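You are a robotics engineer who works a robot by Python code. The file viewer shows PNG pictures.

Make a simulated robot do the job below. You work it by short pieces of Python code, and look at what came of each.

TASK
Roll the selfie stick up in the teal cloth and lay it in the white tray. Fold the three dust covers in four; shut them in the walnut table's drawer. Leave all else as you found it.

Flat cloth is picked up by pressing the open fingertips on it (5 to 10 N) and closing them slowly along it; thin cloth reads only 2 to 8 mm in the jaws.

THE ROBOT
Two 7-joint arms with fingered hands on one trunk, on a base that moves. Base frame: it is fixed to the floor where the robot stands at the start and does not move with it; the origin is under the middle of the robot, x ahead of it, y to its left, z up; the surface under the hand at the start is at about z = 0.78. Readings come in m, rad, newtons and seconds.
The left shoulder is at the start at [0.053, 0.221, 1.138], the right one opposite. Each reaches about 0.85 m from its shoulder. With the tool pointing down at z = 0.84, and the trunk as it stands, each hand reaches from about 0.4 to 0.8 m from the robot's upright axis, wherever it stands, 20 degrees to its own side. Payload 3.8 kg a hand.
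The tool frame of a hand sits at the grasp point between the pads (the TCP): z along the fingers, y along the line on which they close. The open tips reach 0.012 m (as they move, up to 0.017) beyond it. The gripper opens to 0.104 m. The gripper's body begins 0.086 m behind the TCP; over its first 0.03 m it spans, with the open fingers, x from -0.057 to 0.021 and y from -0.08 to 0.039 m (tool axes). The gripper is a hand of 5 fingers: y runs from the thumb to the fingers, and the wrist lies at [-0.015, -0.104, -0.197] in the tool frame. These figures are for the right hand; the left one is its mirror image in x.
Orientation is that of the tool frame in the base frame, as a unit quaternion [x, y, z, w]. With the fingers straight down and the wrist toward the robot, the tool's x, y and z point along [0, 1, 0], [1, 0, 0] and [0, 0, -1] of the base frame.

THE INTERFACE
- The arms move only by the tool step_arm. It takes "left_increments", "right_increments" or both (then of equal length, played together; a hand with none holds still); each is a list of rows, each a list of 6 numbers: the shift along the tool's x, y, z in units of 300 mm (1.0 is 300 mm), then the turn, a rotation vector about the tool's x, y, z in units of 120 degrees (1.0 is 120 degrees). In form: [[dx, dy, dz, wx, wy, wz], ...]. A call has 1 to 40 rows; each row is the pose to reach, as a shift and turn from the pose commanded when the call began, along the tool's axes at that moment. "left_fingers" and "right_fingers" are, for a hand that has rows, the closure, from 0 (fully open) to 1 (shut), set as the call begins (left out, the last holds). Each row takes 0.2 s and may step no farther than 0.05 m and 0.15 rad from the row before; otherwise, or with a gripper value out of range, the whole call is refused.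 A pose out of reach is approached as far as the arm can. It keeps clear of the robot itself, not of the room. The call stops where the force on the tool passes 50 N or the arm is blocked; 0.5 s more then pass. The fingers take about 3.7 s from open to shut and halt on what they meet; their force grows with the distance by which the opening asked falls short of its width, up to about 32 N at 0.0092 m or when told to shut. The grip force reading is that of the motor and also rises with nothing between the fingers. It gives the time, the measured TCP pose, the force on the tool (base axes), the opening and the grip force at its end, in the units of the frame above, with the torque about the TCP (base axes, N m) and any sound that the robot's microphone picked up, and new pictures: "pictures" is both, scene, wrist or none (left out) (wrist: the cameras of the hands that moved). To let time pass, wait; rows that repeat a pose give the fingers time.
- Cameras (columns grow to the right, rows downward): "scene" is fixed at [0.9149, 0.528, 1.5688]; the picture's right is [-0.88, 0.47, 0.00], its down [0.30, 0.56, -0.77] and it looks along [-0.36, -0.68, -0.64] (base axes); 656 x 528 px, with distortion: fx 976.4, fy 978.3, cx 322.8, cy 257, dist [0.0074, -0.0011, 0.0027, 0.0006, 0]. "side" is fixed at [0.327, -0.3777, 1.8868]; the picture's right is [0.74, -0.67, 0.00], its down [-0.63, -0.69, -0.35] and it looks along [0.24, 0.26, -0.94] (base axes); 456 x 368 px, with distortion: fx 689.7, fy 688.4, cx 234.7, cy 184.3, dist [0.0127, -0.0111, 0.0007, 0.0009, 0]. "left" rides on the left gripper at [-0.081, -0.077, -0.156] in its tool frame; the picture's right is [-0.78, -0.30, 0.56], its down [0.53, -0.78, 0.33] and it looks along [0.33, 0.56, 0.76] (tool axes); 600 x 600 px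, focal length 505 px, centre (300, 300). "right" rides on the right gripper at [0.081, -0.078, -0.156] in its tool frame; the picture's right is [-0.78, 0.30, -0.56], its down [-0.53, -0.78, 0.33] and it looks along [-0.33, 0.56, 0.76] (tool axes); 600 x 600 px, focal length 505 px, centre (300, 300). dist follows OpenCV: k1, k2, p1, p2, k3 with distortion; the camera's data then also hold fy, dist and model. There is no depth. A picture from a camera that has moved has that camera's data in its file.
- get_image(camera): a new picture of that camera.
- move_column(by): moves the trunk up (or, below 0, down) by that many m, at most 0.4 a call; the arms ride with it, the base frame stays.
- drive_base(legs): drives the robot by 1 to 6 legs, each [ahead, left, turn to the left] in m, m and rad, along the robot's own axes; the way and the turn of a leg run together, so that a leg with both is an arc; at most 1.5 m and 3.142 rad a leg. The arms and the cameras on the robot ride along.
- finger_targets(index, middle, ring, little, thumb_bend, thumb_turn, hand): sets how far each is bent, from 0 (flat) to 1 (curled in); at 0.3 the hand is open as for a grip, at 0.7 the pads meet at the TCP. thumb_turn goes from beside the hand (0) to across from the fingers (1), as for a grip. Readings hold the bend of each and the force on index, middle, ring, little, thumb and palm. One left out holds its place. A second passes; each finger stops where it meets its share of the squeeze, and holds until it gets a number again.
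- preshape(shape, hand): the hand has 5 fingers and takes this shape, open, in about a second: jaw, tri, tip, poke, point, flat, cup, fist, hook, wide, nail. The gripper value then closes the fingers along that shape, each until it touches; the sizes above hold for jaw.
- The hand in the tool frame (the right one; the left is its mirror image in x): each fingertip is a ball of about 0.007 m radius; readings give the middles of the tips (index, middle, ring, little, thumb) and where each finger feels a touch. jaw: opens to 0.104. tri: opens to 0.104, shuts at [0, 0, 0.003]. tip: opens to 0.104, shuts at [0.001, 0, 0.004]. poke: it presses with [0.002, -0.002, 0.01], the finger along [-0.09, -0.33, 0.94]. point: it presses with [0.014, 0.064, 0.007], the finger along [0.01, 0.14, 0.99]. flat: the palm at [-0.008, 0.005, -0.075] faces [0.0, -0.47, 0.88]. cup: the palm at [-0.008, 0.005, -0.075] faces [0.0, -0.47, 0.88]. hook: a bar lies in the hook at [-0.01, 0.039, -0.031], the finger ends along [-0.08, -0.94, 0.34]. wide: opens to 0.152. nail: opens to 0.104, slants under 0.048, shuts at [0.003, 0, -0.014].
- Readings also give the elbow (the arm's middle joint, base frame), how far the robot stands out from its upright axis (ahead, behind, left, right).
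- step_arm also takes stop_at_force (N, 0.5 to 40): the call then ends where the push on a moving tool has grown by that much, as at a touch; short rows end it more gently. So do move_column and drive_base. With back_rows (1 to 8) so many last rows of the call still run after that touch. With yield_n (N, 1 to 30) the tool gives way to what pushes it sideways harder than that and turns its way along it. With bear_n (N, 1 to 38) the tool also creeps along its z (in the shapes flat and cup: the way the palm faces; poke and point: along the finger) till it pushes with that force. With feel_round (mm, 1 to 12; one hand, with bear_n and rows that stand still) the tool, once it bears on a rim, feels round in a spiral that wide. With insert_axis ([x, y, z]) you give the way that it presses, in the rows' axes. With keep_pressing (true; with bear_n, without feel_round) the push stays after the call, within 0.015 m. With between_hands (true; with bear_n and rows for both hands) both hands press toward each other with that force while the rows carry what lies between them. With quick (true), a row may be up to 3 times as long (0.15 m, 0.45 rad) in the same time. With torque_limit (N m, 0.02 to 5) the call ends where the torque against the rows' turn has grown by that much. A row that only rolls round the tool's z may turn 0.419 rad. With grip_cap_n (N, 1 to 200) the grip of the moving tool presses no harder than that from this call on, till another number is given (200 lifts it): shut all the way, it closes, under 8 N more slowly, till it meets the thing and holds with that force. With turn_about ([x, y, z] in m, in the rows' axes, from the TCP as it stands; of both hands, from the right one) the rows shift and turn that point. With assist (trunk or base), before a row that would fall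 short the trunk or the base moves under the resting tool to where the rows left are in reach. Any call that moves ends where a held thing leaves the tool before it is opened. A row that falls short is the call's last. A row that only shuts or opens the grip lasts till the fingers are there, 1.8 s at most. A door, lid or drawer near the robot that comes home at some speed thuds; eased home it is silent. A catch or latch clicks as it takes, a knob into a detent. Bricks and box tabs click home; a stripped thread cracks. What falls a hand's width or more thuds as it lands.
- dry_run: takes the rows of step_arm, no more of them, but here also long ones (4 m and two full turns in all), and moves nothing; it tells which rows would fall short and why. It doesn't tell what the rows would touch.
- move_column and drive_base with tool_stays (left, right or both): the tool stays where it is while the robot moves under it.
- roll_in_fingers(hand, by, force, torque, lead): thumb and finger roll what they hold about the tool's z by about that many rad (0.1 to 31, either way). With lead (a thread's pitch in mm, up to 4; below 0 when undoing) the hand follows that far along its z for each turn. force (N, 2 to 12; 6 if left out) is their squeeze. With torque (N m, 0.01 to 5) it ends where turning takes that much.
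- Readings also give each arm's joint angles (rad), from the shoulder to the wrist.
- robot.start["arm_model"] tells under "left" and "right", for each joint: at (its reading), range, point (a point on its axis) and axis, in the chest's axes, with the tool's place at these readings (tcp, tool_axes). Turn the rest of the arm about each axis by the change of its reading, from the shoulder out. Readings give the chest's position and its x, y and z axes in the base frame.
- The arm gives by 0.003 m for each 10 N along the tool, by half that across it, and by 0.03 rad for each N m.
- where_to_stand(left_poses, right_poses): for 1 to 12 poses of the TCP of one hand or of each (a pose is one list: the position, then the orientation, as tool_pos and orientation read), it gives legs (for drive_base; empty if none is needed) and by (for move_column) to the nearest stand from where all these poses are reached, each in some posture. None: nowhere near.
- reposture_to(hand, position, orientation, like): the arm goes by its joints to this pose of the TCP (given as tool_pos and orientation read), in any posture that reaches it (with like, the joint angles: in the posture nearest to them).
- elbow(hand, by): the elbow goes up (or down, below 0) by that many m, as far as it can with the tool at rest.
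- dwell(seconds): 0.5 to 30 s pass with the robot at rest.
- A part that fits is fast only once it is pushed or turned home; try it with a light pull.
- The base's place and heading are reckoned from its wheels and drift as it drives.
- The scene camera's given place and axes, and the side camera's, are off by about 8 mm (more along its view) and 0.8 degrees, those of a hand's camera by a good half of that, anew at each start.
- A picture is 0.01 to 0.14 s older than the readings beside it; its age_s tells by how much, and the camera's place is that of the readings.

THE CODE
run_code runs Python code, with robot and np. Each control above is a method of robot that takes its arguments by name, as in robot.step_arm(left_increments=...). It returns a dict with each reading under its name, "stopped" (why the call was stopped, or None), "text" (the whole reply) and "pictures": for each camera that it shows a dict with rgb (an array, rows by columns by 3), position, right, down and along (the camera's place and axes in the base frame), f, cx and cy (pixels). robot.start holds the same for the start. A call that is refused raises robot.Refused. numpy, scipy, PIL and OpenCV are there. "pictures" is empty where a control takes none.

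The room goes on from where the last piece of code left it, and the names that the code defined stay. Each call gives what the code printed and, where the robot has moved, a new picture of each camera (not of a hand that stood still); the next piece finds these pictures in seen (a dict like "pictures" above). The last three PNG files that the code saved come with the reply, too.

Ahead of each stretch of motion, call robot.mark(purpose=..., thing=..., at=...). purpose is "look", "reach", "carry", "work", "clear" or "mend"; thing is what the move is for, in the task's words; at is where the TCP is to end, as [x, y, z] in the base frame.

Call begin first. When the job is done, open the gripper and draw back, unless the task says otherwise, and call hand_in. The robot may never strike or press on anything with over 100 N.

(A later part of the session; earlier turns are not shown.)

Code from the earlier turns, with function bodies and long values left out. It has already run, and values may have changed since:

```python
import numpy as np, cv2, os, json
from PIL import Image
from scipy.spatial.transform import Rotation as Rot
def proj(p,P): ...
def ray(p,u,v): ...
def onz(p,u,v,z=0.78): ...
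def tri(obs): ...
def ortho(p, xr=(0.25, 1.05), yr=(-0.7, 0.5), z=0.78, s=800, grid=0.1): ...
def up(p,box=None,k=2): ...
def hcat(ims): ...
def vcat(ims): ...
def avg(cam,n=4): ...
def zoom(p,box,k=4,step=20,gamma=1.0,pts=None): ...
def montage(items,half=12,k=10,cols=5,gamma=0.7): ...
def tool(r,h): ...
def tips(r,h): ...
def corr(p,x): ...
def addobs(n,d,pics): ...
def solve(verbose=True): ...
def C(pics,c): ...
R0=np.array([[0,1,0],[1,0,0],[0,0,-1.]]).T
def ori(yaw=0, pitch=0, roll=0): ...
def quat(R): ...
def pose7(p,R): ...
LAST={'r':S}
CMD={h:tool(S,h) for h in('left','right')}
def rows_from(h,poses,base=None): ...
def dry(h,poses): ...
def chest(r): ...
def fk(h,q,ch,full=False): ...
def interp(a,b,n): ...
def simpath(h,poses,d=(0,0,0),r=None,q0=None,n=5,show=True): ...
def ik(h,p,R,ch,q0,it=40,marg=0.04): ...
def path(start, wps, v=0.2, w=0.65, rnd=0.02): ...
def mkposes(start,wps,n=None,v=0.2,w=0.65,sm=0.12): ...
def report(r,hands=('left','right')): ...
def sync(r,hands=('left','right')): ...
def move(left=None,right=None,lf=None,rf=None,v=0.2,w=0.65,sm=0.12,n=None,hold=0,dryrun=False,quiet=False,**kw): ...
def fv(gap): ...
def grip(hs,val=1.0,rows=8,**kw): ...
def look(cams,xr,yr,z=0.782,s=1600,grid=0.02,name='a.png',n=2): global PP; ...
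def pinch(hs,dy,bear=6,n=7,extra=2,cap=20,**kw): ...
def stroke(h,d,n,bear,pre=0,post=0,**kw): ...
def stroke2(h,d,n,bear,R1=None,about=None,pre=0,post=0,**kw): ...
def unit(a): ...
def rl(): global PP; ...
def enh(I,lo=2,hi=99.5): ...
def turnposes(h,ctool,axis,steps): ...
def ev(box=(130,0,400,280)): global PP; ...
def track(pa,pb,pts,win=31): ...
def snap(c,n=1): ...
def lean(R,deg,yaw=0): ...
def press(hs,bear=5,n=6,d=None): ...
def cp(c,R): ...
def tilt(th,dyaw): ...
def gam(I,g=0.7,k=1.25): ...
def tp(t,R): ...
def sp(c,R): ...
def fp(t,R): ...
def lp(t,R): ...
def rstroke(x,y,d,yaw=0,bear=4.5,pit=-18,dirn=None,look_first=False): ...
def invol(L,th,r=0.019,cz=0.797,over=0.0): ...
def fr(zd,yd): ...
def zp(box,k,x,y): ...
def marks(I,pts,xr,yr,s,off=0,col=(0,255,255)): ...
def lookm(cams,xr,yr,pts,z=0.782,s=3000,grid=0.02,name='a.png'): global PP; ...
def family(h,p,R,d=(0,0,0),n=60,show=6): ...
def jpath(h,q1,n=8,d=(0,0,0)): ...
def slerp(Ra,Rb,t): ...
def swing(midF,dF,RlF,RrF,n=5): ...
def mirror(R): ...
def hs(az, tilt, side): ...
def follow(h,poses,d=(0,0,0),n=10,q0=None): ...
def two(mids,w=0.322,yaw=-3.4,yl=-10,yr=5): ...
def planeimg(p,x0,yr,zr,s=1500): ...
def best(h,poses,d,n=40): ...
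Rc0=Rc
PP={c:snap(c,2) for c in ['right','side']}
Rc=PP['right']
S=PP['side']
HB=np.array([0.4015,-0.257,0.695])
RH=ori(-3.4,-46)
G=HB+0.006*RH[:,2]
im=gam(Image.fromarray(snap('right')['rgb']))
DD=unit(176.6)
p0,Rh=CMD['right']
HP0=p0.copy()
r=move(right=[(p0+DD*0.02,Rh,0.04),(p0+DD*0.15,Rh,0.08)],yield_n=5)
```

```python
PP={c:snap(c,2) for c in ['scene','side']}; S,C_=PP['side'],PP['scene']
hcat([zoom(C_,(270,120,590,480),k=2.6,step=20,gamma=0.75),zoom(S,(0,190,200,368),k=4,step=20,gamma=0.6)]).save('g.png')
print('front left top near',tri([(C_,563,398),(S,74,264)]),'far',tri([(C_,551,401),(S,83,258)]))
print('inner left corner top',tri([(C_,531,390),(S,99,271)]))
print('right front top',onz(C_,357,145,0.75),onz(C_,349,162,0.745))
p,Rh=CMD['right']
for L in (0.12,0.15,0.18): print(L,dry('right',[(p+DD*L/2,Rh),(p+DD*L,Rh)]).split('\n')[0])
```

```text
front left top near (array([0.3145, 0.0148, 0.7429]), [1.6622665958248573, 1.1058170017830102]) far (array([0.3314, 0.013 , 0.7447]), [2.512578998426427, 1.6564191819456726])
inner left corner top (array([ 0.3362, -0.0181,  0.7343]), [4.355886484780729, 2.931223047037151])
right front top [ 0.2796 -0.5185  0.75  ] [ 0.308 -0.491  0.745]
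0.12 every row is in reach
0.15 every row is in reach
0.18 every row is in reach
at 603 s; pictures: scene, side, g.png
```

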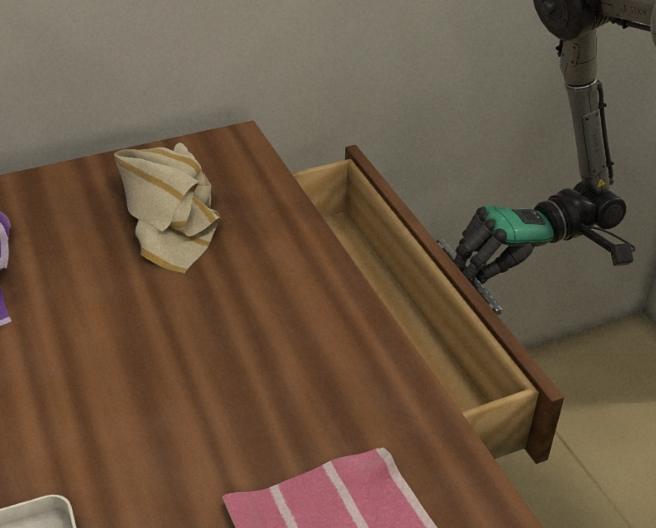

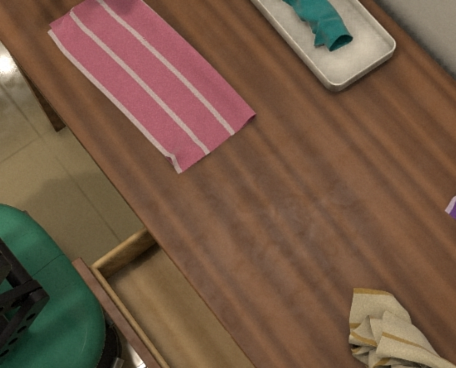

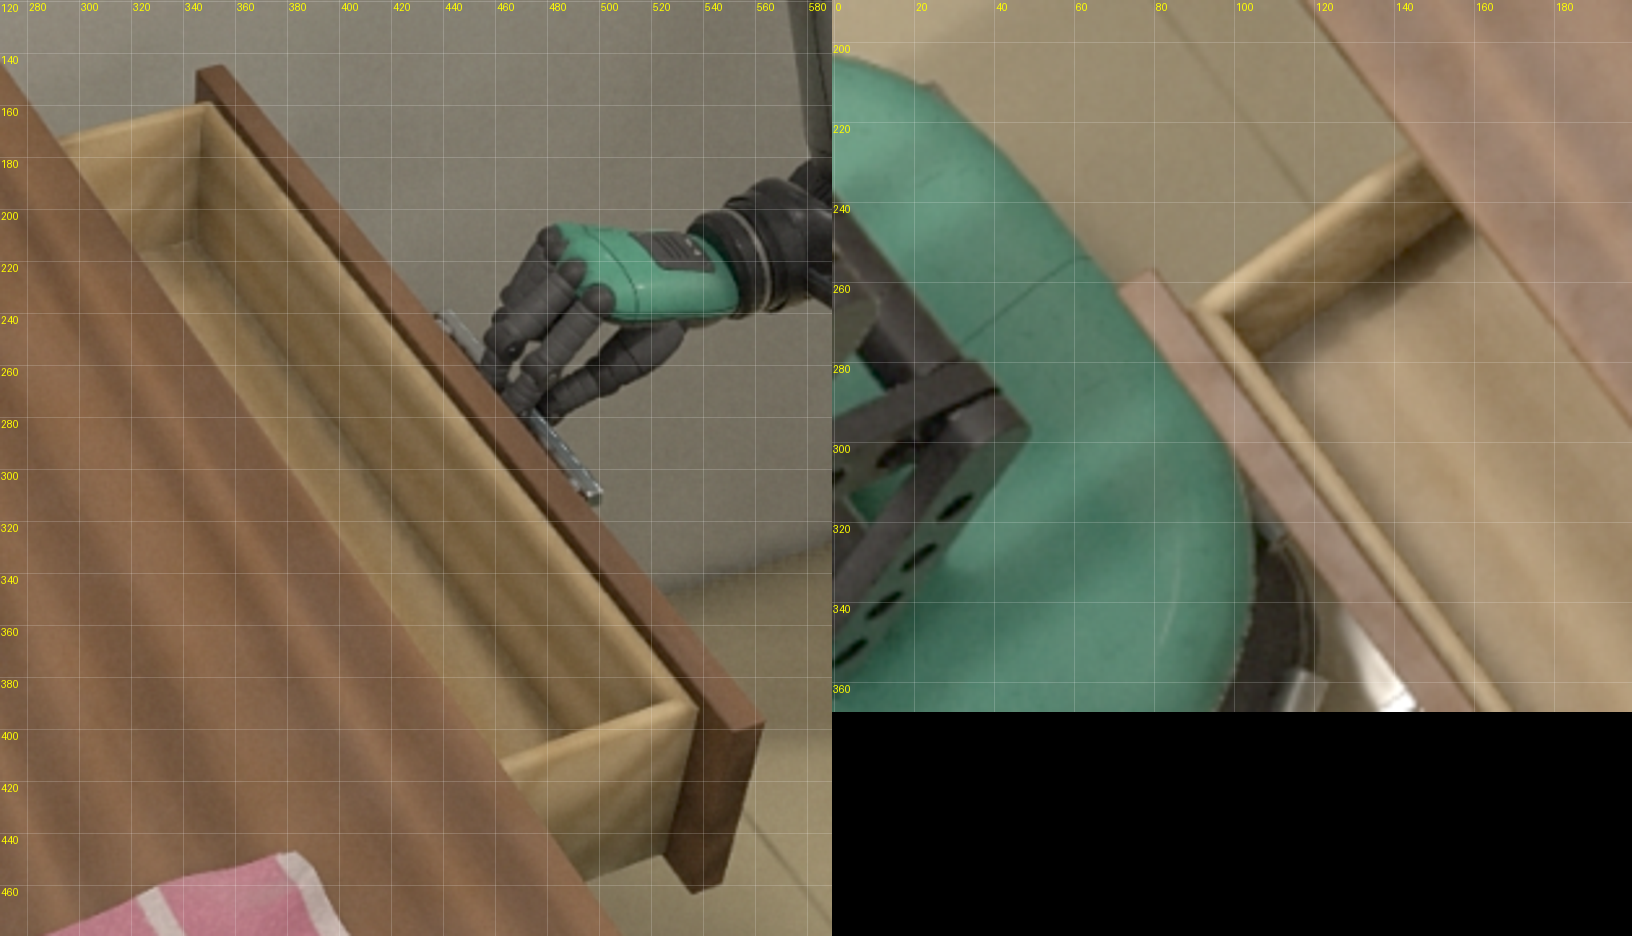

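```python
Cs=dict(C_); Cs['position']=np.array(C_['position'])+np.array([0.0772-0.198,0.2219-0.003,0])
for uv in [(49,297),(33,283),(0,240)]:
    print(uv,[onz(S,*uv,z).round(3).tolist() for z in (0.5,0.6,0.7,0.8)])
print([onz(Cs,474,328,z).round(3).tolist() for z in (0.4,0.5,0.6,0.7,0.8)])
print(tri([(Cs,474,328),(S,45,292)]))
```

```text
(49, 297) [[0.236, 0.076, 0.5], [0.242, 0.043, 0.6], [0.249, 0.01, 0.7], [0.255, -0.023, 0.8]]
(33, 283) [[0.228, 0.121, 0.5], [0.235, 0.085, 0.6], [0.243, 0.048, 0.7], [0.25, 0.012, 0.8]]
(0, 240) [[0.23, 0.239, 0.5], [0.237, 0.195, 0.6], [0.244, 0.15, 0.7], [0.251, 0.105, 0.8]]
[[-0.018, -0.178, 0.4], [0.051, -0.097, 0.5], [0.12, -0.017, 0.6], [0.189, 0.063, 0.7], [0.257, 0.143, 0.8]]
(array([0.2172, 0.0445, 0.6898]), [28.112432081374628, 21.40165415567695])
at 603 s; pictures: none, as the robot has not moved
```

```python
p,Rh=CMD['right']
r=move(right=[(p+DD*0.08,Rh,0.07)],yield_n=5)
p,Rh=CMD['right']
r=move(right=[(p+DD*0.085,Rh,0.05)],yield_n=5,stop_at_force=14)
print('travel',(CMD['right'][0]-HP0)@DD)
```

```text
t=605.2 stopped: None []
  right [ 0.1821 -0.2459  0.6869] ypr [ -3.5 -46.8   0.2] F [11.6, -2.0, -0.9] gap 0.0 grip 30.5 ff [24.0, 11.7, 0.1, 0.0, 31.4, 0.1] q [-0.09  1.34 -1.76  1.52 -1.52 -1.9   2.98] elb [ 0.1  -0.28  1.04]
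t=609.2 stopped: None []
  right [ 0.0979 -0.2413  0.6871] ypr [ -3.4 -46.7   0. ] F [11.6, -4.0, -3.5] gap 0.0 grip 29.8 ff [23.5, 11.7, 0.1, 0.0, 32.5, 0.0] q [-0.47  1.2  -1.5   1.35 -1.6  -2.02  3.01] elb [ 0.05 -0.26  1.03]
travel 0.30983988856097394
at 609 s; pictures: scene, right, side
```

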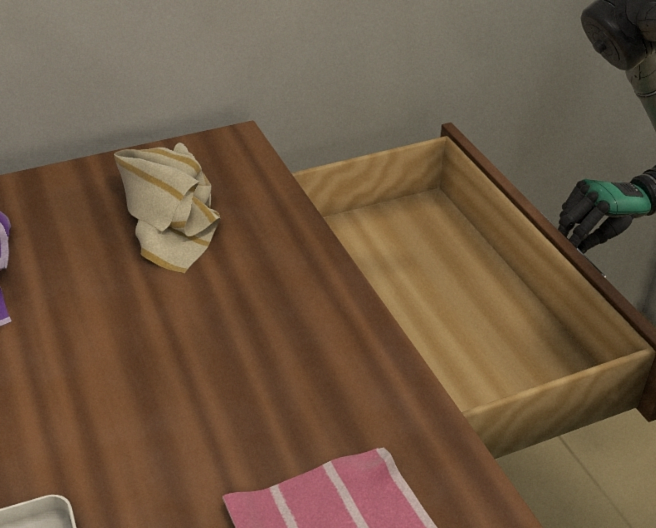

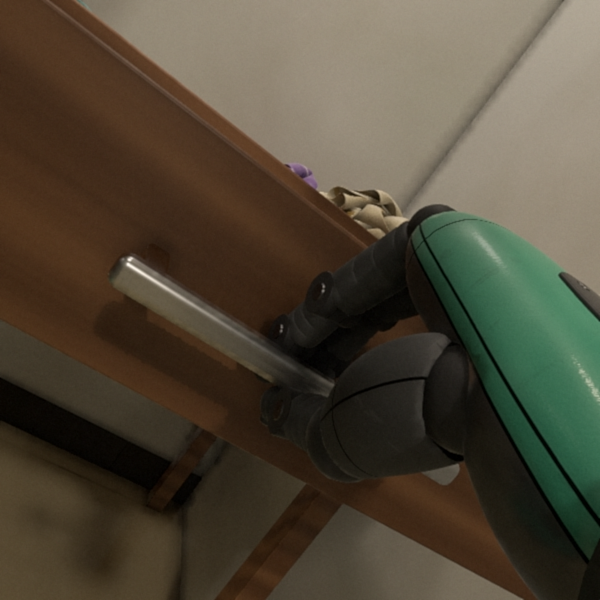

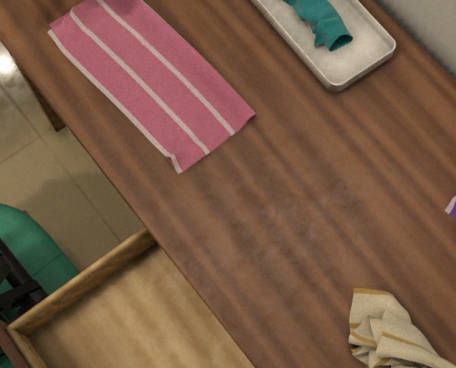

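```python
look(['side','left'],(0.50,0.76),(-0.03,0.43),z=0.784,s=1700,grid=0.02,name='g.png')
p,Rh=CMD['right']
YM=0.199
WR2=[(p-0.028*Rh[:,2],ori(-3,-40),0.08),(np.array([0.10,-0.28,0.81]),ori(0,-20)),(np.array([0.27,-0.27,0.85]),ori(25,-8)),(np.array([0.46,-0.04,0.87]),ori(65,-2)),(np.array([0.572,YM,0.835]),ori(90,-2))]
WL=[(np.array([0.70,YM+0.03,0.85]),ori(-80,-4)),(np.array([0.699,YM,0.83]),ori(-85,-2))]
r=move(left=WL,right=WR2,dryrun=True)
print(follow('right',[w[:2] for w in WR2])[:3],follow('left',WL+[(np.array([0.699,YM,0.785]),ori(-85,-2))])[:3])
```

```text
26 rows; right hand would fall short: row 5, 6, 7, 8, 9, 10, 11, 12, 13, 14, 15, 16, 17, 18, 19, 20, 21, 22, 23, 24, 25, 26 (row 5: joint 7 at its end (1 is at the shoulder); short by 0.008 m and 0.017 rad; another posture of the arm reaches the last pose; with assist the robot looks for a place from which the rows are in reach)
left 
(array([-1.1119,  2.5256,  0.8892,  1.719 , -0.6554,  0.5336,  2.0148]), np.float64(0.07898606601711809), np.float64(0.040000000000000036)) (array([ 1.3035,  0.0781, -1.0985,  0.6254,  1.6079, -1.1417, -1.1793]), np.float64(1.6862400715104545e-06), np.float64(0.47949526820685406))
at 609 s; pictures: scene, side, g.png
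```

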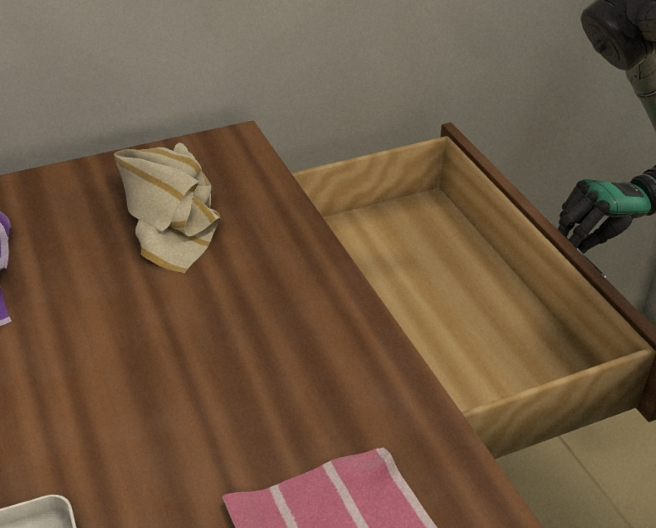

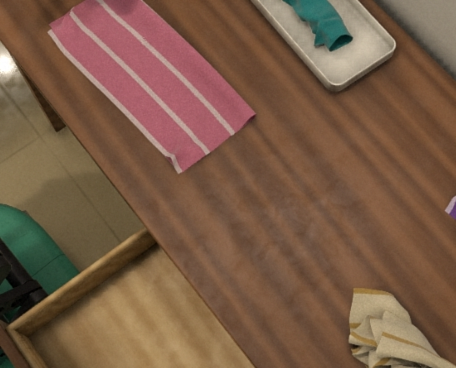

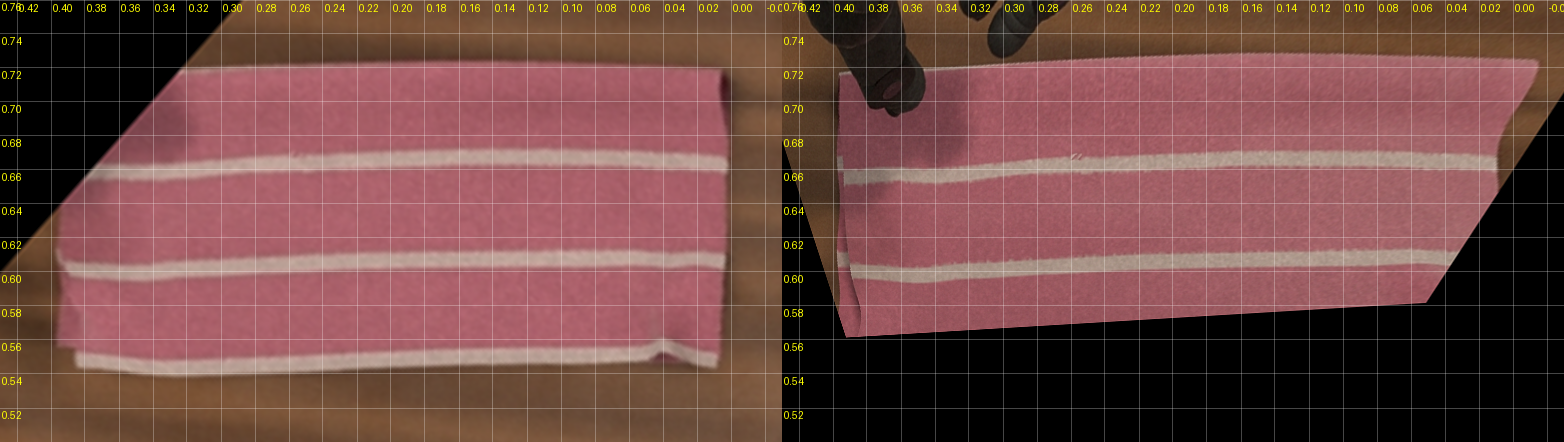

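```python
for W in ([(p-0.028*Rh[:,2],ori(-5,-40)),(np.array([0.09,-0.26,0.80]),ori(-15,-25)),(np.array([0.25,-0.28,0.87]),ori(-10,-15))],
          [(p-0.028*Rh[:,2],ori(-5,-42)),(np.array([0.10,-0.25,0.80]),ori(-10,-38)),(np.array([0.30,-0.25,0.84]),ori(-5,-32)),(np.array([0.46,-0.06,0.87]),ori(5,-20)),(np.array([0.55,0.10,0.87]),ori(40,-8)),(np.array([0.572,YM,0.835]),ori(90,-2))],
          [(p-0.028*Rh[:,2],ori(-8,-42)),(np.array([0.10,-0.25,0.80]),ori(-20,-30)),(np.array([0.30,-0.22,0.84]),ori(-20,-20)),(np.array([0.46,-0.04,0.87]),ori(-5,-10)),(np.array([0.55,0.10,0.87]),ori(40,-5)),(np.array([0.572,YM,0.835]),ori(90,-2))]):
    r=move(right=W,dryrun=True); simpath('right',W)
```

```text
10 rows; right hand would fall short: row 4, 5, 6, 7, 8, 9, 10 (row 4: joint 7 at its end (1 is at the shoulder); short by 0.006 m and 0.017 rad; another posture of the arm reaches the last pose; with assist the robot looks for a place from which the rows are in reach)
right 
   right [ 0.078 -0.24   0.706] err 0.002 0.01 (max 0.004 0.02) q [-0.62  1.3  -1.41  1.51 -1.61 -1.97  2.96] elbow [ 0.06 -0.27  1.06] wrist [-0.13 -0.24  0.79]
   right [ 0.09 -0.26  0.8 ] err 0.006 0.04 (max 0.006 0.04) q [ 0.27  1.85 -2.37  2.07 -1.57 -1.74  2.96] elbow [ 0.1  -0.29  1.19] wrist [-0.08 -0.22  0.93]
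   right [ 0.25 -0.28  0.87] err 0.021 0.11 (max 0.021 0.11) q [ 0.6   2.53 -1.86  2.46 -1.48 -0.66  2.96] elbow [ 0.03 -0.19  1.33] wrist [ 0.11 -0.24  1.02]
29 rows; right hand would fall short: row 4, 5, 6, 7, 12, 13, 14, 15, 16, 17, 18, 19, 20, 21, 22, 23, 24, 25 (row 4: joint 1, 6 at its end (1 is at the shoulder); short by 0.036 m and 0.035 rad; another posture of the arm reaches the last pose; with assist the robot looks for a place from which the rows are in reach)
right 
   right [ 0.078 -0.24   0.706] err 0.002 0.01 (max 0.005 0.03) q [-0.71  1.27 -1.29  1.48 -1.64 -1.97  2.96] elbow [ 0.05 -0.27  1.06] wrist [-0.13 -0.23  0.78]
   right [ 0.1  -0.25  0.8 ] err 0.004 0.02 (max 0.024 0.05) q [ 0.42  1.71 -2.53  1.93 -1.62 -1.97  2.96] elbow [ 0.1  -0.29  1.15] wrist [-0.1  -0.23  0.9 ]
   right [ 0.3  -0.25  0.84] err 0.004 0.03 (max 0.004 0.03) q [ 0.49  2.21 -1.87  2.32 -1.57 -1.11  2.96] elbow [ 0.07 -0.25  1.28] wrist [ 0.11 -0.24  0.95]
   right [ 0.46 -0.06  0.87] err 0.032 0.07 (max 0.032 0.08) q [ 0.53  1.89 -1.04  2.47 -0.23 -0.51  1.88] elbow [ 0.12 -0.29  1.2 ] wrist [ 0.32 -0.12  1.  ]
   right [0.55 0.1  0.87] err 0.000 0.00 (max 0.021 0.05) q [ 0.68  0.99 -0.7   2.19  0.93 -1.01  0.24] elbow [ 0.24 -0.23  0.99] wrist [0.46 0.   1.05]
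   right [0.572 0.199 0.835] err 0.000 0.00 (max 0.000 0.00) q [ 1.04  0.54 -0.96  1.59  1.46 -1.26 -0.79] elbow [ 0.35 -0.13  0.98] wrist [0.59 0.09 1.03]
30 rows; right hand would fall short: row 9, 10, 11, 12, 13, 14, 15, 16, 17, 18, 19, 20, 21, 22, 23, 24, 25, 26, 27, 28, 29, 30 (row 9: joint 4, 7 at its end (1 is at the shoulder); short by 0.036 m and 0.035 rad; another posture of the arm reaches the last pose; with assist the robot looks for a place from which the rows are in reach)
right 
   right [ 0.078 -0.24   0.706] err 0.002 0.01 (max 0.005 0.03) q [-0.74  1.26 -1.26  1.51 -1.61 -1.97  2.96] elbow [ 0.05 -0.27  1.06] wrist [-0.13 -0.22  0.78]
   right [ 0.1  -0.25  0.8 ] err 0.001 0.01 (max 0.006 0.01) q [ 0.45  1.82 -2.53  2.09 -1.53 -1.81  2.96] elbow [ 0.09 -0.29  1.18] wrist [-0.08 -0.2   0.92]
   right [ 0.3  -0.22  0.84] err 0.020 0.06 (max 0.020 0.06) q [ 0.41  2.28 -1.73  2.47 -1.21 -0.94  2.89] elbow [ 0.08 -0.24  1.3 ] wrist [ 0.13 -0.2   0.97]
   right [ 0.46 -0.04  0.87] err 0.037 0.08 (max 0.056 0.14) q [ 0.1   1.63 -0.34  2.47  0.54 -0.96  1.35] elbow [ 0.16 -0.29  1.14] wrist [ 0.37 -0.06  1.04]
   right [0.55 0.1  0.87] err 0.000 0.00 (max 0.022 0.05) q [ 0.67  0.92 -0.65  2.17  0.94 -1.13  0.21] elbow [ 0.25 -0.22  0.98] wrist [0.47 0.01 1.06]
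   right [0.572 0.199 0.835] err 0.000 0.00 (max 0.000 0.00) q [ 1.01  0.53 -0.92  1.59  1.43 -1.29 -0.79] elbow [ 0.34 -0.13  0.98] wrist [0.59 0.09 1.03]
at 609 s; pictures: scene, side
```

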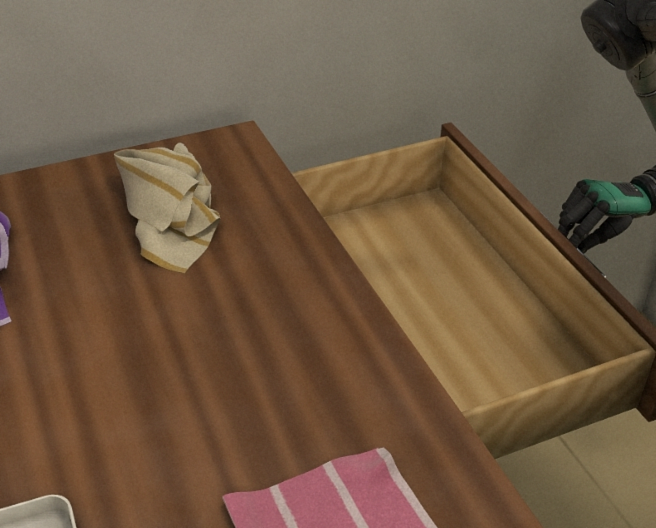

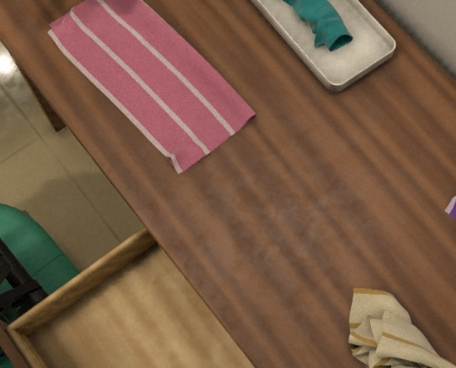

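```python
def jtrace(h,qs,n=6,show=True):
    cp,cR=chest(LAST['r']); out=[]
    for qa,qb in zip(qs[:-1],qs[1:]):
        for t in np.linspace(0,1,n+1)[1:]:
            q=np.array(qa)+(np.array(qb)-np.array(qa))*t; p_,R_,pts,_=fk(h,q,(cp,cR),True); out.append((p_,R_))
            if show: print('  ',p_.round(3),Rot.from_matrix(R_@R0.T).as_euler('ZYX',degrees=True).round(0),'elb',pts[3].round(2),'wr',pts[5].round(2))
    return out
for rl in (-20,20):
    W=[(p-0.028*Rh[:,2],ori(-4,-42)),(np.array([0.085,-0.26,0.76]),ori(-8,-30,rl/2)),(np.array([0.13,-0.28,0.83]),ori(-10,-20,rl))]
    r=move(right=W,dryrun=True); qa=simpath('right',W)
    if 'every row' in r['text']:
        Wok=W; qok=qa; jtrace('right',[qa,[1.04,0.54,-0.96,1.59,1.46,-1.26,-0.79]],n=8)
```

```text
8 rows; every row is in reach
right 
   right [ 0.078 -0.24   0.706] err 0.002 0.01 (max 0.005 0.03) q [-0.7   1.27 -1.3   1.48 -1.65 -1.97  2.96] elbow [ 0.05 -0.27  1.06] wrist [-0.13 -0.24  0.78]
   right [ 0.085 -0.26   0.76 ] err 0.000 0.00 (max 0.000 0.00) q [-0.6   1.58 -1.55  1.91 -1.41 -1.96  2.84] elbow [ 0.11 -0.29  1.12] wrist [-0.1  -0.21  0.88]
   right [ 0.13 -0.28  0.83] err 0.000 0.00 (max 0.000 0.00) q [-0.19  2.03 -1.89  2.34 -1.31 -1.71  2.73] elbow [ 0.16 -0.27  1.24] wrist [-0.02 -0.2   0.97]
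   [ 0.151 -0.32   0.767] [ -6. -15. -40.] elb [ 0.14 -0.29  1.19] wr [ 0.02 -0.19  0.9 ]
   [ 0.182 -0.331  0.71 ] [ -9.  -4. -54.] elb [ 0.13 -0.29  1.13] wr [ 0.09 -0.17  0.83]
   [ 0.225 -0.308  0.661] [-13.  11. -59.] elb [ 0.14 -0.29  1.08] wr [ 0.18 -0.13  0.79]
   [ 0.284 -0.251  0.626] [-12.  28. -56.] elb [ 0.17 -0.27  1.03] wr [ 0.28 -0.09  0.78]
   [ 0.36  -0.162  0.616] [  4.  42. -40.] elb [ 0.2  -0.25  1.  ] wr [ 0.38 -0.05  0.81]
   [ 0.443 -0.051  0.643] [ 39.  42. -11.] elb [ 0.25 -0.22  0.97] wr [0.47 0.   0.86]
   [0.52  0.075 0.715] [68. 23.  4.] elb [ 0.3  -0.18  0.97] wr [0.54 0.05 0.94]
   [0.574 0.201 0.836] [90. -2. -0.] elb [ 0.35 -0.13  0.98] wr [0.59 0.09 1.03]
7 rows; right hand would fall short: row 3, 4, 5, 6, 7 (row 3: joint 6, 7 at its end (1 is at the shoulder); short by 0.028 m and 0.122 rad; another posture of the arm reaches the last pose; with assist the robot looks for a place from which the rows are in reach)
right 
   right [ 0.078 -0.24   0.706] err 0.002 0.01 (max 0.005 0.03) q [-0.7   1.27 -1.3   1.48 -1.65 -1.97  2.96] elbow [ 0.05 -0.27  1.06] wrist [-0.13 -0.24  0.78]
   right [ 0.085 -0.26   0.76 ] err 0.021 0.12 (max 0.021 0.12) q [-0.4   1.59 -1.76  1.81 -1.63 -1.92  2.96] elbow [ 0.11 -0.29  1.12] wrist [-0.11 -0.25  0.88]
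   right [ 0.13 -0.28  0.83] err 0.053 0.29 (max 0.053 0.29) q [-0.93  1.91 -1.36  2.09 -1.62 -1.97  2.96] elbow [ 0.2  -0.29  1.16] wrist [-0.06 -0.25  0.96]
at 609 s; pictures: scene, side
```

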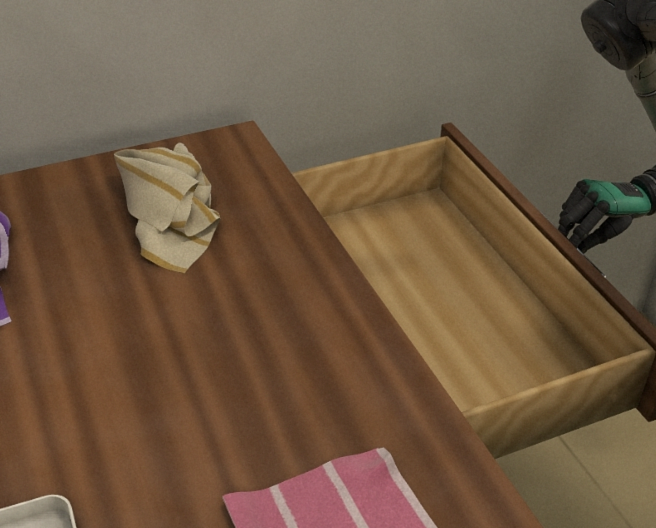

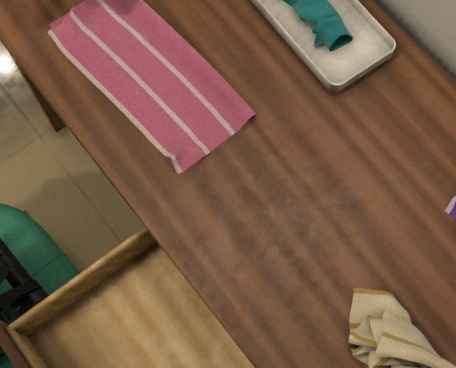

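```python
WR2=[(p-0.028*Rh[:,2],ori(-4,-42),0.08),(np.array([0.085,-0.26,0.76]),ori(-8,-30,-10)),(np.array([0.15,-0.31,0.815]),ori(-10,-18,-22)),(np.array([0.38,-0.27,0.84]),ori(0,-10,-15)),(np.array([0.52,-0.10,0.86]),ori(25,-6,-5)),(np.array([0.565,0.10,0.86]),ori(65,-3)),(np.array([0.572,YM,0.83]),ori(90,-2))]
r=move(left=WL,right=WR2,dryrun=True); q=simpath('right',[w[:2] for w in WR2])
```

```text
29 rows; right hand would fall short: row 28, 29 (row 28: joint 1, 2 at its end (1 is at the shoulder); short by 0.007 m and 0.035 rad; another posture of the arm reaches the last pose; with assist the robot looks for a place from which the rows are in reach)
left 
   right [ 0.078 -0.24   0.706] err 0.002 0.01 (max 0.005 0.03) q [-0.7   1.27 -1.3   1.48 -1.65 -1.97  2.96] elbow [ 0.05 -0.27  1.06] wrist [-0.13 -0.24  0.78]
   right [ 0.085 -0.26   0.76 ] err 0.000 0.00 (max 0.000 0.00) q [-0.6   1.58 -1.55  1.91 -1.41 -1.96  2.84] elbow [ 0.11 -0.29  1.12] wrist [-0.1  -0.21  0.88]
   right [ 0.15  -0.31   0.815] err 0.000 0.00 (max 0.000 0.00) q [-0.16  2.07 -1.8   2.3  -1.22 -1.56  2.74] elbow [ 0.16 -0.27  1.25] wrist [ 0.01 -0.22  0.96]
   right [ 0.38 -0.27  0.84] err 0.000 0.00 (max 0.000 0.00) q [ 0.26  2.34 -1.21  2.39 -0.78 -0.56  2.48] elbow [ 0.12 -0.23  1.32] wrist [ 0.24 -0.23  1.01]
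   right [ 0.52 -0.1   0.86] err 0.000 0.00 (max 0.000 0.00) q [-0.13  2.24 -0.33  2.24 -0.12 -0.15  1.95] elbow [ 0.21 -0.24  1.29] wrist [ 0.41 -0.15  1.05]
   right [0.565 0.1   0.86 ] err 0.000 0.00 (max 0.000 0.00) q [-0.73  2.5   0.43  1.91 -0.16  0.27  1.89] elbow [ 0.34 -0.17  1.27] wrist [ 0.53 -0.01  1.05]
   right [0.572 0.199 0.83 ] err 0.023 0.05 (max 0.023 0.05) q [-1.11  2.53  0.88  1.72 -0.65  0.52  2.  ] elbow [ 0.38 -0.15  1.19] wrist [0.56 0.07 1.03]
at 609 s; pictures: scene, side
```

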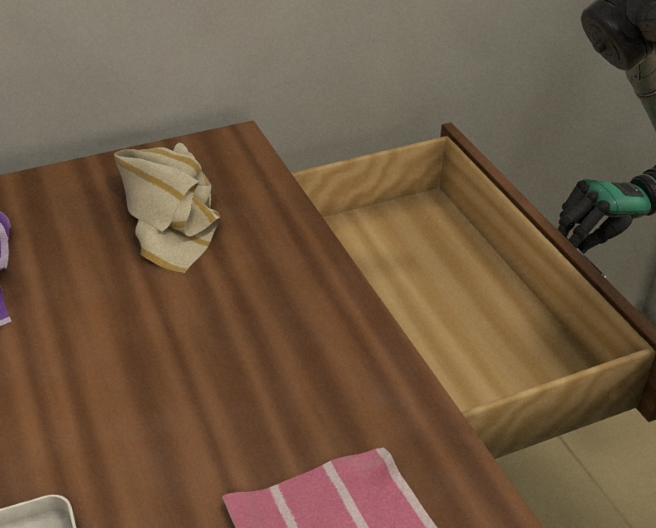

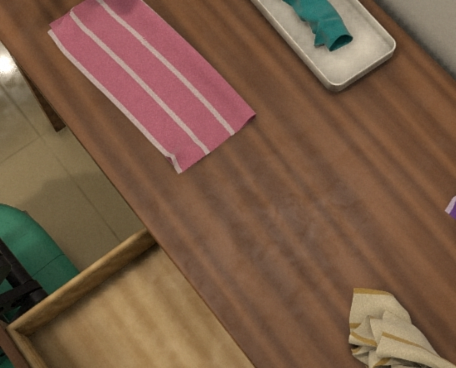

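```python
robot.mark(purpose="clear",thing="drawer handle",at=[0.15,-0.31,0.815])
r=grip(['right'],fv(0.036),rows=5)
robot.mark(purpose="reach",thing="pink dust cover",at=[0.572,0.199,0.795])
r=move(left=WL,right=WR2[:4]+[(np.array([0.51,-0.13,0.89]),ori(20,-10,-3))],lf=fv(0.045),rf=fv(0.045),v=0.22)
qf,e,a,pts=ik('right',np.array([0.565,0.14,0.88]),ori(75,-4),chest(r),[0.9,0.7,-0.85,1.9,1.3,-1.15,-0.4]); print(qf,e)
o=jtrace('right',[r['right_joint angles'],qf],n=8)
```

```text
t=612.2 stopped: None []
  right [ 0.0991 -0.2412  0.6866] ypr [ -3.7 -47.    0.4] F [1.3, 0.4, 0.6] gap 0.0383 grip 0.1 ff [0.0, 0.0, 0.0, 0.1, 0.1, 0.0] q [-0.47  1.2  -1.5   1.34 -1.6  -2.02  3.02] elb [ 0.05 -0.26  1.03]
t=616.5 stopped: None []
  left [0.6993 0.1993 0.829 ] ypr [-84.8  -2.   -0.3] F [0.2, -0.2, 0.4] gap 0.0435 grip 0.1 ff [0.1, 0.0, 0.1, 0.1, 0.0, 0.0] q [ 1.4   0.15 -1.24  0.73  1.75 -1.14 -1.09] elb [0.41 0.46 1.05]
  right [ 0.5041 -0.1274  0.8928] ypr [20.1 -9.9 -2.9] F [0.5, 0.0, -0.1] gap 0.0449 grip 0.0 ff [0.1, 0.1, 0.0, 0.0, 0.0, 0.1] q [ 0.14  2.25 -0.58  2.29 -0.64 -0.1   2.48] elb [ 0.16 -0.24  1.31]
[ 0.946   0.7642 -0.8039  1.8363  1.437  -1.222  -0.5324] 6.795091066227978e-07
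   [ 0.555 -0.142  0.914] [ 17. -22.  -7.] elb [ 0.14 -0.26  1.26] wr [ 0.39 -0.18  1.06]
   [ 0.59  -0.163  0.921] [ 12. -27. -10.] elb [ 0.14 -0.28  1.21] wr [ 0.41 -0.18  1.05]
   [ 0.611 -0.173  0.908] [  8. -27. -12.] elb [ 0.15 -0.29  1.16] wr [ 0.43 -0.17  1.04]
   [ 0.62  -0.159  0.882] [  7. -20. -13.] elb [ 0.17 -0.29  1.11] wr [ 0.45 -0.15  1.03]
   [ 0.622 -0.113  0.855] [ 13. -11. -12.] elb [ 0.19 -0.28  1.07] wr [ 0.48 -0.12  1.03]
   [ 0.615 -0.04   0.841] [27. -3. -8.] elb [ 0.23 -0.26  1.03] wr [ 0.51 -0.08  1.03]
   [0.596 0.049 0.849] [48. -0. -3.] elb [ 0.27 -0.23  1.01] wr [ 0.53 -0.03  1.05]
   [0.565 0.14  0.88 ] [75. -4.  0.] elb [ 0.31 -0.19  0.99] wr [0.55 0.02 1.07]
at 616 s; pictures: scene, right, left, side
```

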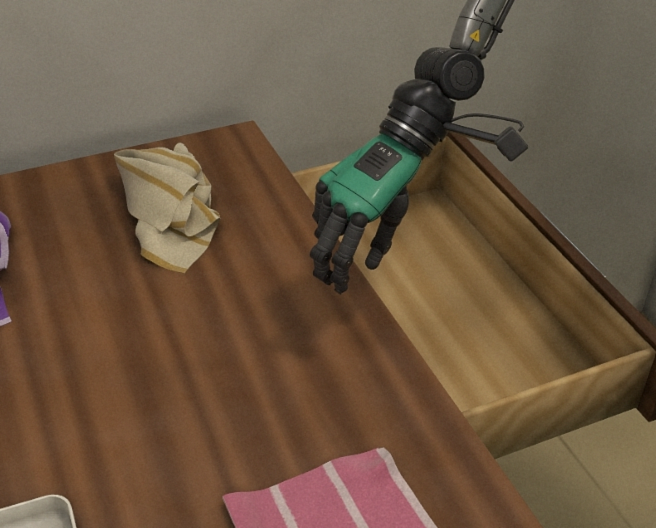

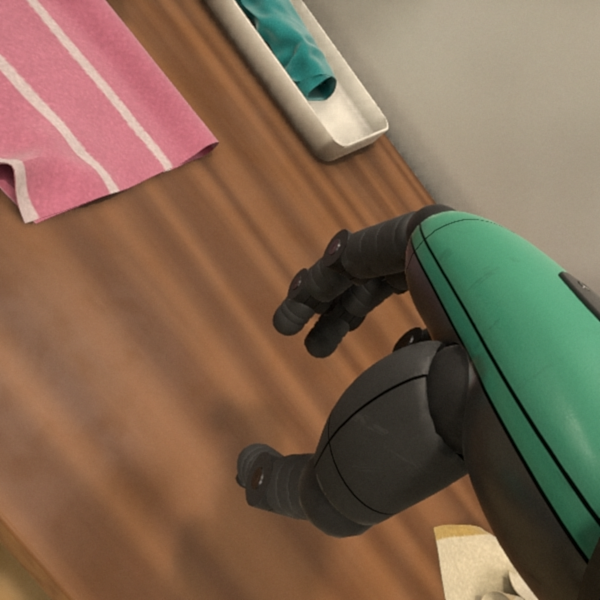

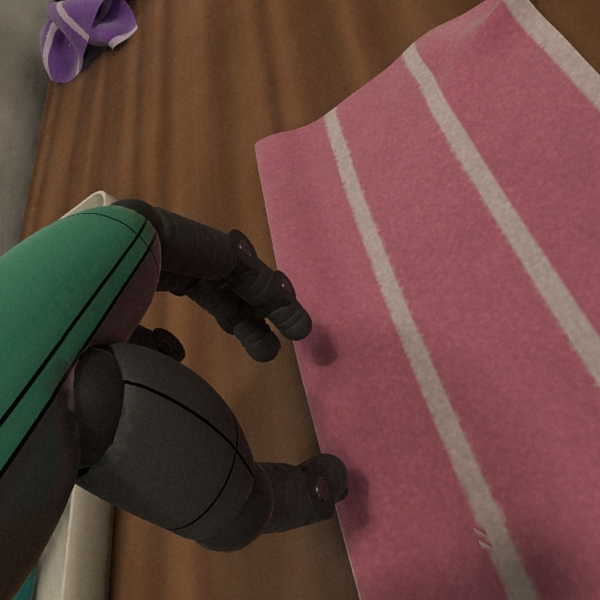

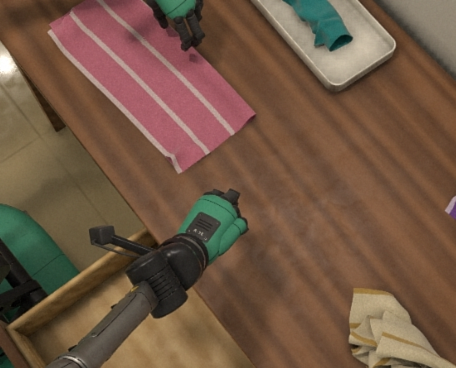

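```python
r=robot.reposture_to(hand='right',position=[0.565,0.14,0.885],orientation=quat(ori(75,-4)),like=list(map(float,qf))); LAST['r']=r; sync(r,['right']); report(r,['right'])
WL=[(np.array([0.701,YM,0.808]),ori(-88,-2))]; WR2=[(np.array([0.571,YM-0.01,0.84]),ori(87,-2)),(np.array([0.572,YM,0.812]),ori(88,-2),0.08)]
r=move(left=WL,right=WR2,v=0.12)
TL,TR=tips(r,'left'),tips(r,'right'); print(TL[[0,1,4]],TR[[0,1,4]])
lookm(['left','right'],(0.52,0.75),(0.10,0.30),[TL[0],TL[1],TL[4],TR[0],TR[1],TR[4]],z=0.784,s=3000,name='g.png')
```

```text
t=620.4 stopped: None []
  right [0.5656 0.1408 0.8849] ypr [74.9 -4.1 -0. ] F [0.3, 0.2, -0.1] gap 0.0449 grip 0.1 ff [0.0, 0.1, 0.0, 0.0, 0.0, 0.0] q [ 0.95  0.76 -0.79  1.84  1.43 -1.24 -0.52] elb [ 0.31 -0.19  0.99]
t=622.3 stopped: None []
  left [0.7014 0.1996 0.807 ] ypr [-87.5  -2.1  -0.3] F [-0.1, -0.5, 0.4] gap 0.0435 grip 0.0 ff [0.1, 0.1, 0.0, 0.1, 0.0, 0.0] q [ 1.39  0.07 -1.22  0.57  1.76 -1.17 -1.23] elb [0.41 0.44 1.05]
  right [0.5715 0.1985 0.8111] ypr [88.3 -1.9  0.3] F [0.6, 0.3, -0.1] gap 0.0449 grip 0.1 ff [0.1, 0.0, 0.0, 0.1, 0.1, 0.0] q [ 0.97  0.52 -0.92  1.57  1.4  -1.25 -0.8 ] elb [ 0.33 -0.12  0.97]
[[0.6938 0.1705 0.8044]
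 [0.7122 0.1705 0.8038]
 [0.7009 0.2305 0.8028]] [[0.5634 0.229  0.8082]
 [0.5812 0.2273 0.8073]
 [0.5702 0.1685 0.8069]]
at 622 s; pictures: scene, right, left, side, g.png
```

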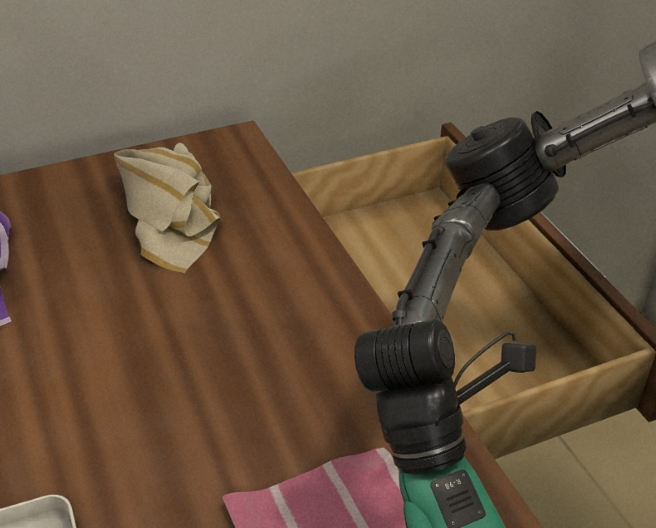

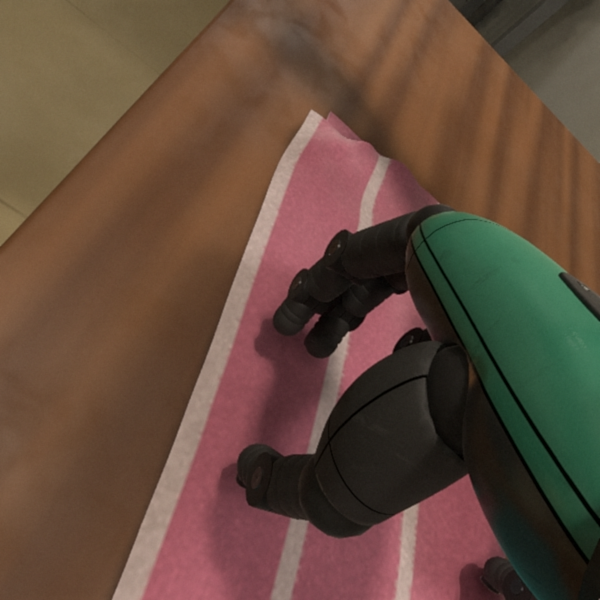

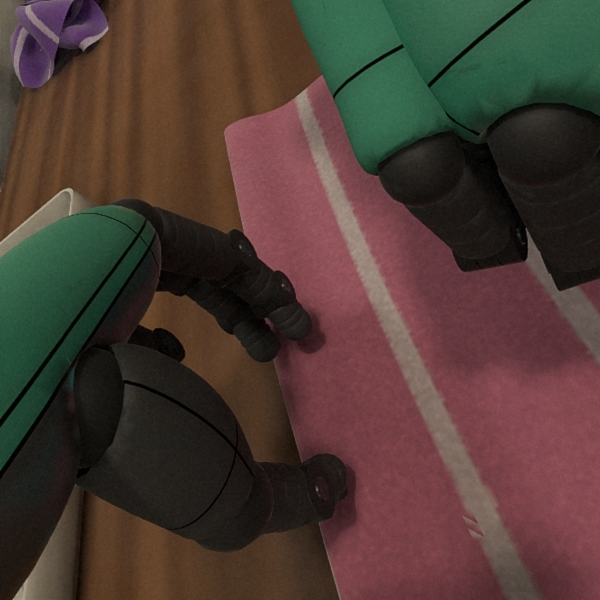

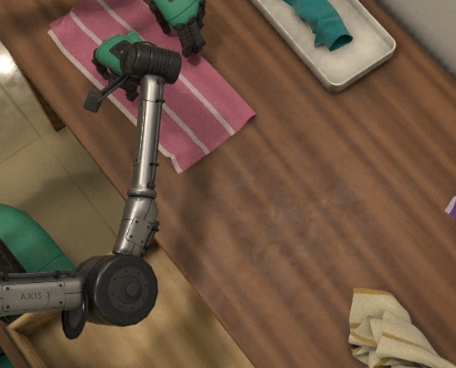

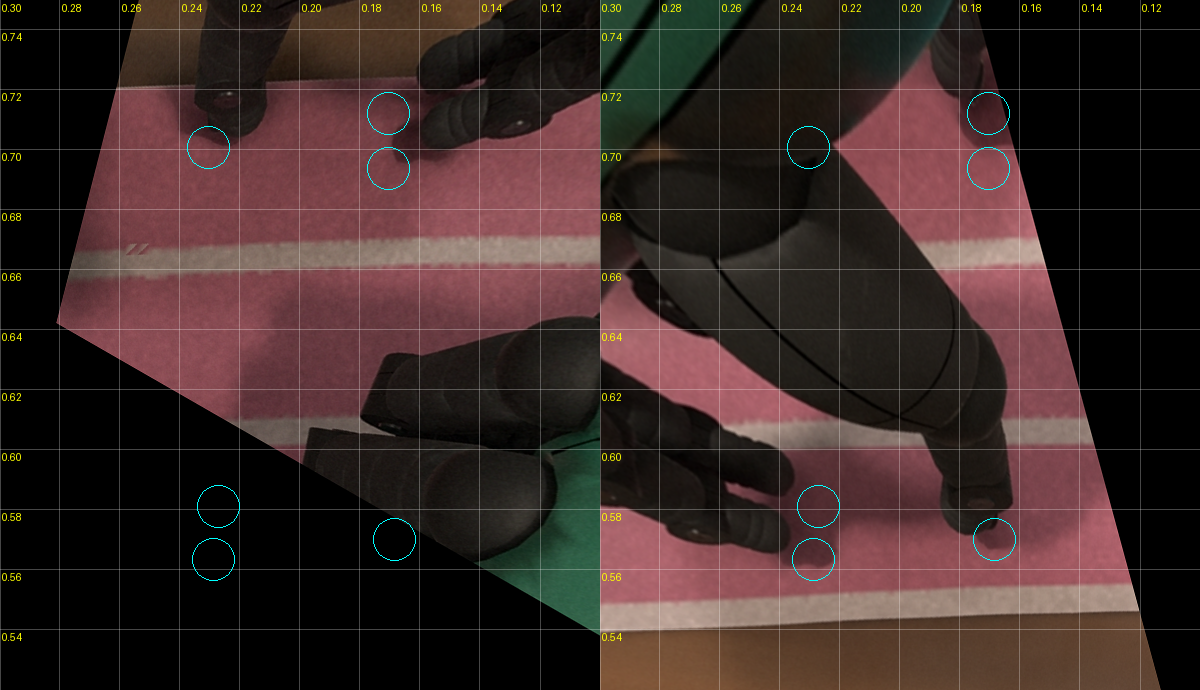

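```python
print(onz(PP['right'],330,113,0.782),onz(PP['right'],312,110,0.782),onz(PP['left'],296,97,0.783))
r=move(left=[(np.array([0.700,0.200,0.793]),ori(-88,-2))],right=[(np.array([0.573,0.200,0.799]),ori(88,-2))],v=0.06,quiet=True)
r=press(['left','right'],bear=7,n=6)
r=pinch(['left','right'],0.003,bear=7,n=9,extra=2,cap=20)
hcat([gam(Image.fromarray(snap('left')['rgb'])),gam(Image.fromarray(snap('right')['rgb']))]).save('h.png')
pl,Rl=CMD['left'];pr,Rr_=CMD['right']
robot.mark(purpose="work",thing="pink dust cover",at=[0.573,0.2,1.0])
r=move(left=[(np.array([pl[0],0.2,0.845]),Rl)],right=[(np.array([pr[0],0.2,0.85]),Rr_)],v=0.07)
```

```text
[0.5565 0.3989 0.782 ] [0.5448 0.3892 0.782 ] [0.6665 0.0077 0.783 ]
t=624.9 stopped: None []
  left [0.7001 0.1994 0.7879] ypr [-87.9  -1.9  -0.1] F [0.1, 1.0, 5.8] gap 0.0452 grip 0.0 ff [0.0, 0.1, 0.0, 0.0, 0.1, 0.0] q [ 1.37  0.01 -1.2   0.46  1.76 -1.16 -1.3 ] elb [0.41 0.42 1.05]
  right [0.5723 0.2007 0.7954] ypr [88.2 -1.6  0. ] F [0.1, -0.3, 8.6] gap 0.0455 grip 0.0 ff [0.0, 0.1, 0.0, 0.1, 0.0, 0.0] q [ 0.95  0.51 -0.94  1.54  1.38 -1.23 -0.82] elb [ 0.33 -0.12  0.96]
t=629.7 stopped: None []
  left [0.7    0.1969 0.7877] ypr [-87.9  -2.2  -0.2] F [-0.8, 1.1, 7.4] gap 0.0 grip 20.2 ff [0.0, 0.0, 0.0, 0.0, 0.2, 0.1] q [ 1.37  0.   -1.2   0.45  1.76 -1.16 -1.31] elb [0.41 0.42 1.05]
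  right [0.5727 0.202  0.7947] ypr [88.2 -1.9 -0.1] F [0.6, -2.0, 6.9] gap 0.0 grip 19.9 ff [0.0, 0.0, 0.1, 0.1, 0.1, 0.0] q [ 0.95  0.51 -0.94  1.54  1.38 -1.22 -0.83] elb [ 0.33 -0.12  0.96]
['left_fingertips: [[-0.0058, 0.0002, 0.0025], [0.0086, 0.0018, 0.0045], [0.0247, -0.004, -0.0663], [0.037, -0.0054, -0.0703], [0.0019, -0.0125, 0.0036]]', 'right_fingertips: [[0.0064, 0.0, 0.003], [-0.0088, -0.0012, 0.0032], [-0.0251, -0.005, -0.0654], [-0.0365, -0.0052, -0.0718], [0.0, -0.0057, 0.0029]]']
t=631.4 stopped: None []
  left [0.7007 0.2001 0.8411] ypr [-87.9  -2.1  -0.3] F [0.0, -0.4, -0.1] gap 0.0 grip 20.1 ff [0.0, 0.0, 0.1, 0.0, 0.1, 0.1] q [ 1.41  0.11 -1.18  0.67  1.73 -1.22 -1.15] elb [0.41 0.45 1.06]
  right [0.5732 0.2002 0.8457] ypr [88.3 -1.9  0.1] F [0.5, 0.1, -0.1] gap 0.0 grip 3.6 ff [0.0, 0.1, 0.1, 0.0, 0.0, 0.0] q [ 1.01  0.52 -0.9   1.61  1.42 -1.31 -0.75] elb [ 0.34 -0.12  0.98]
at 631 s; pictures: scene, right, left, side, h.png
```

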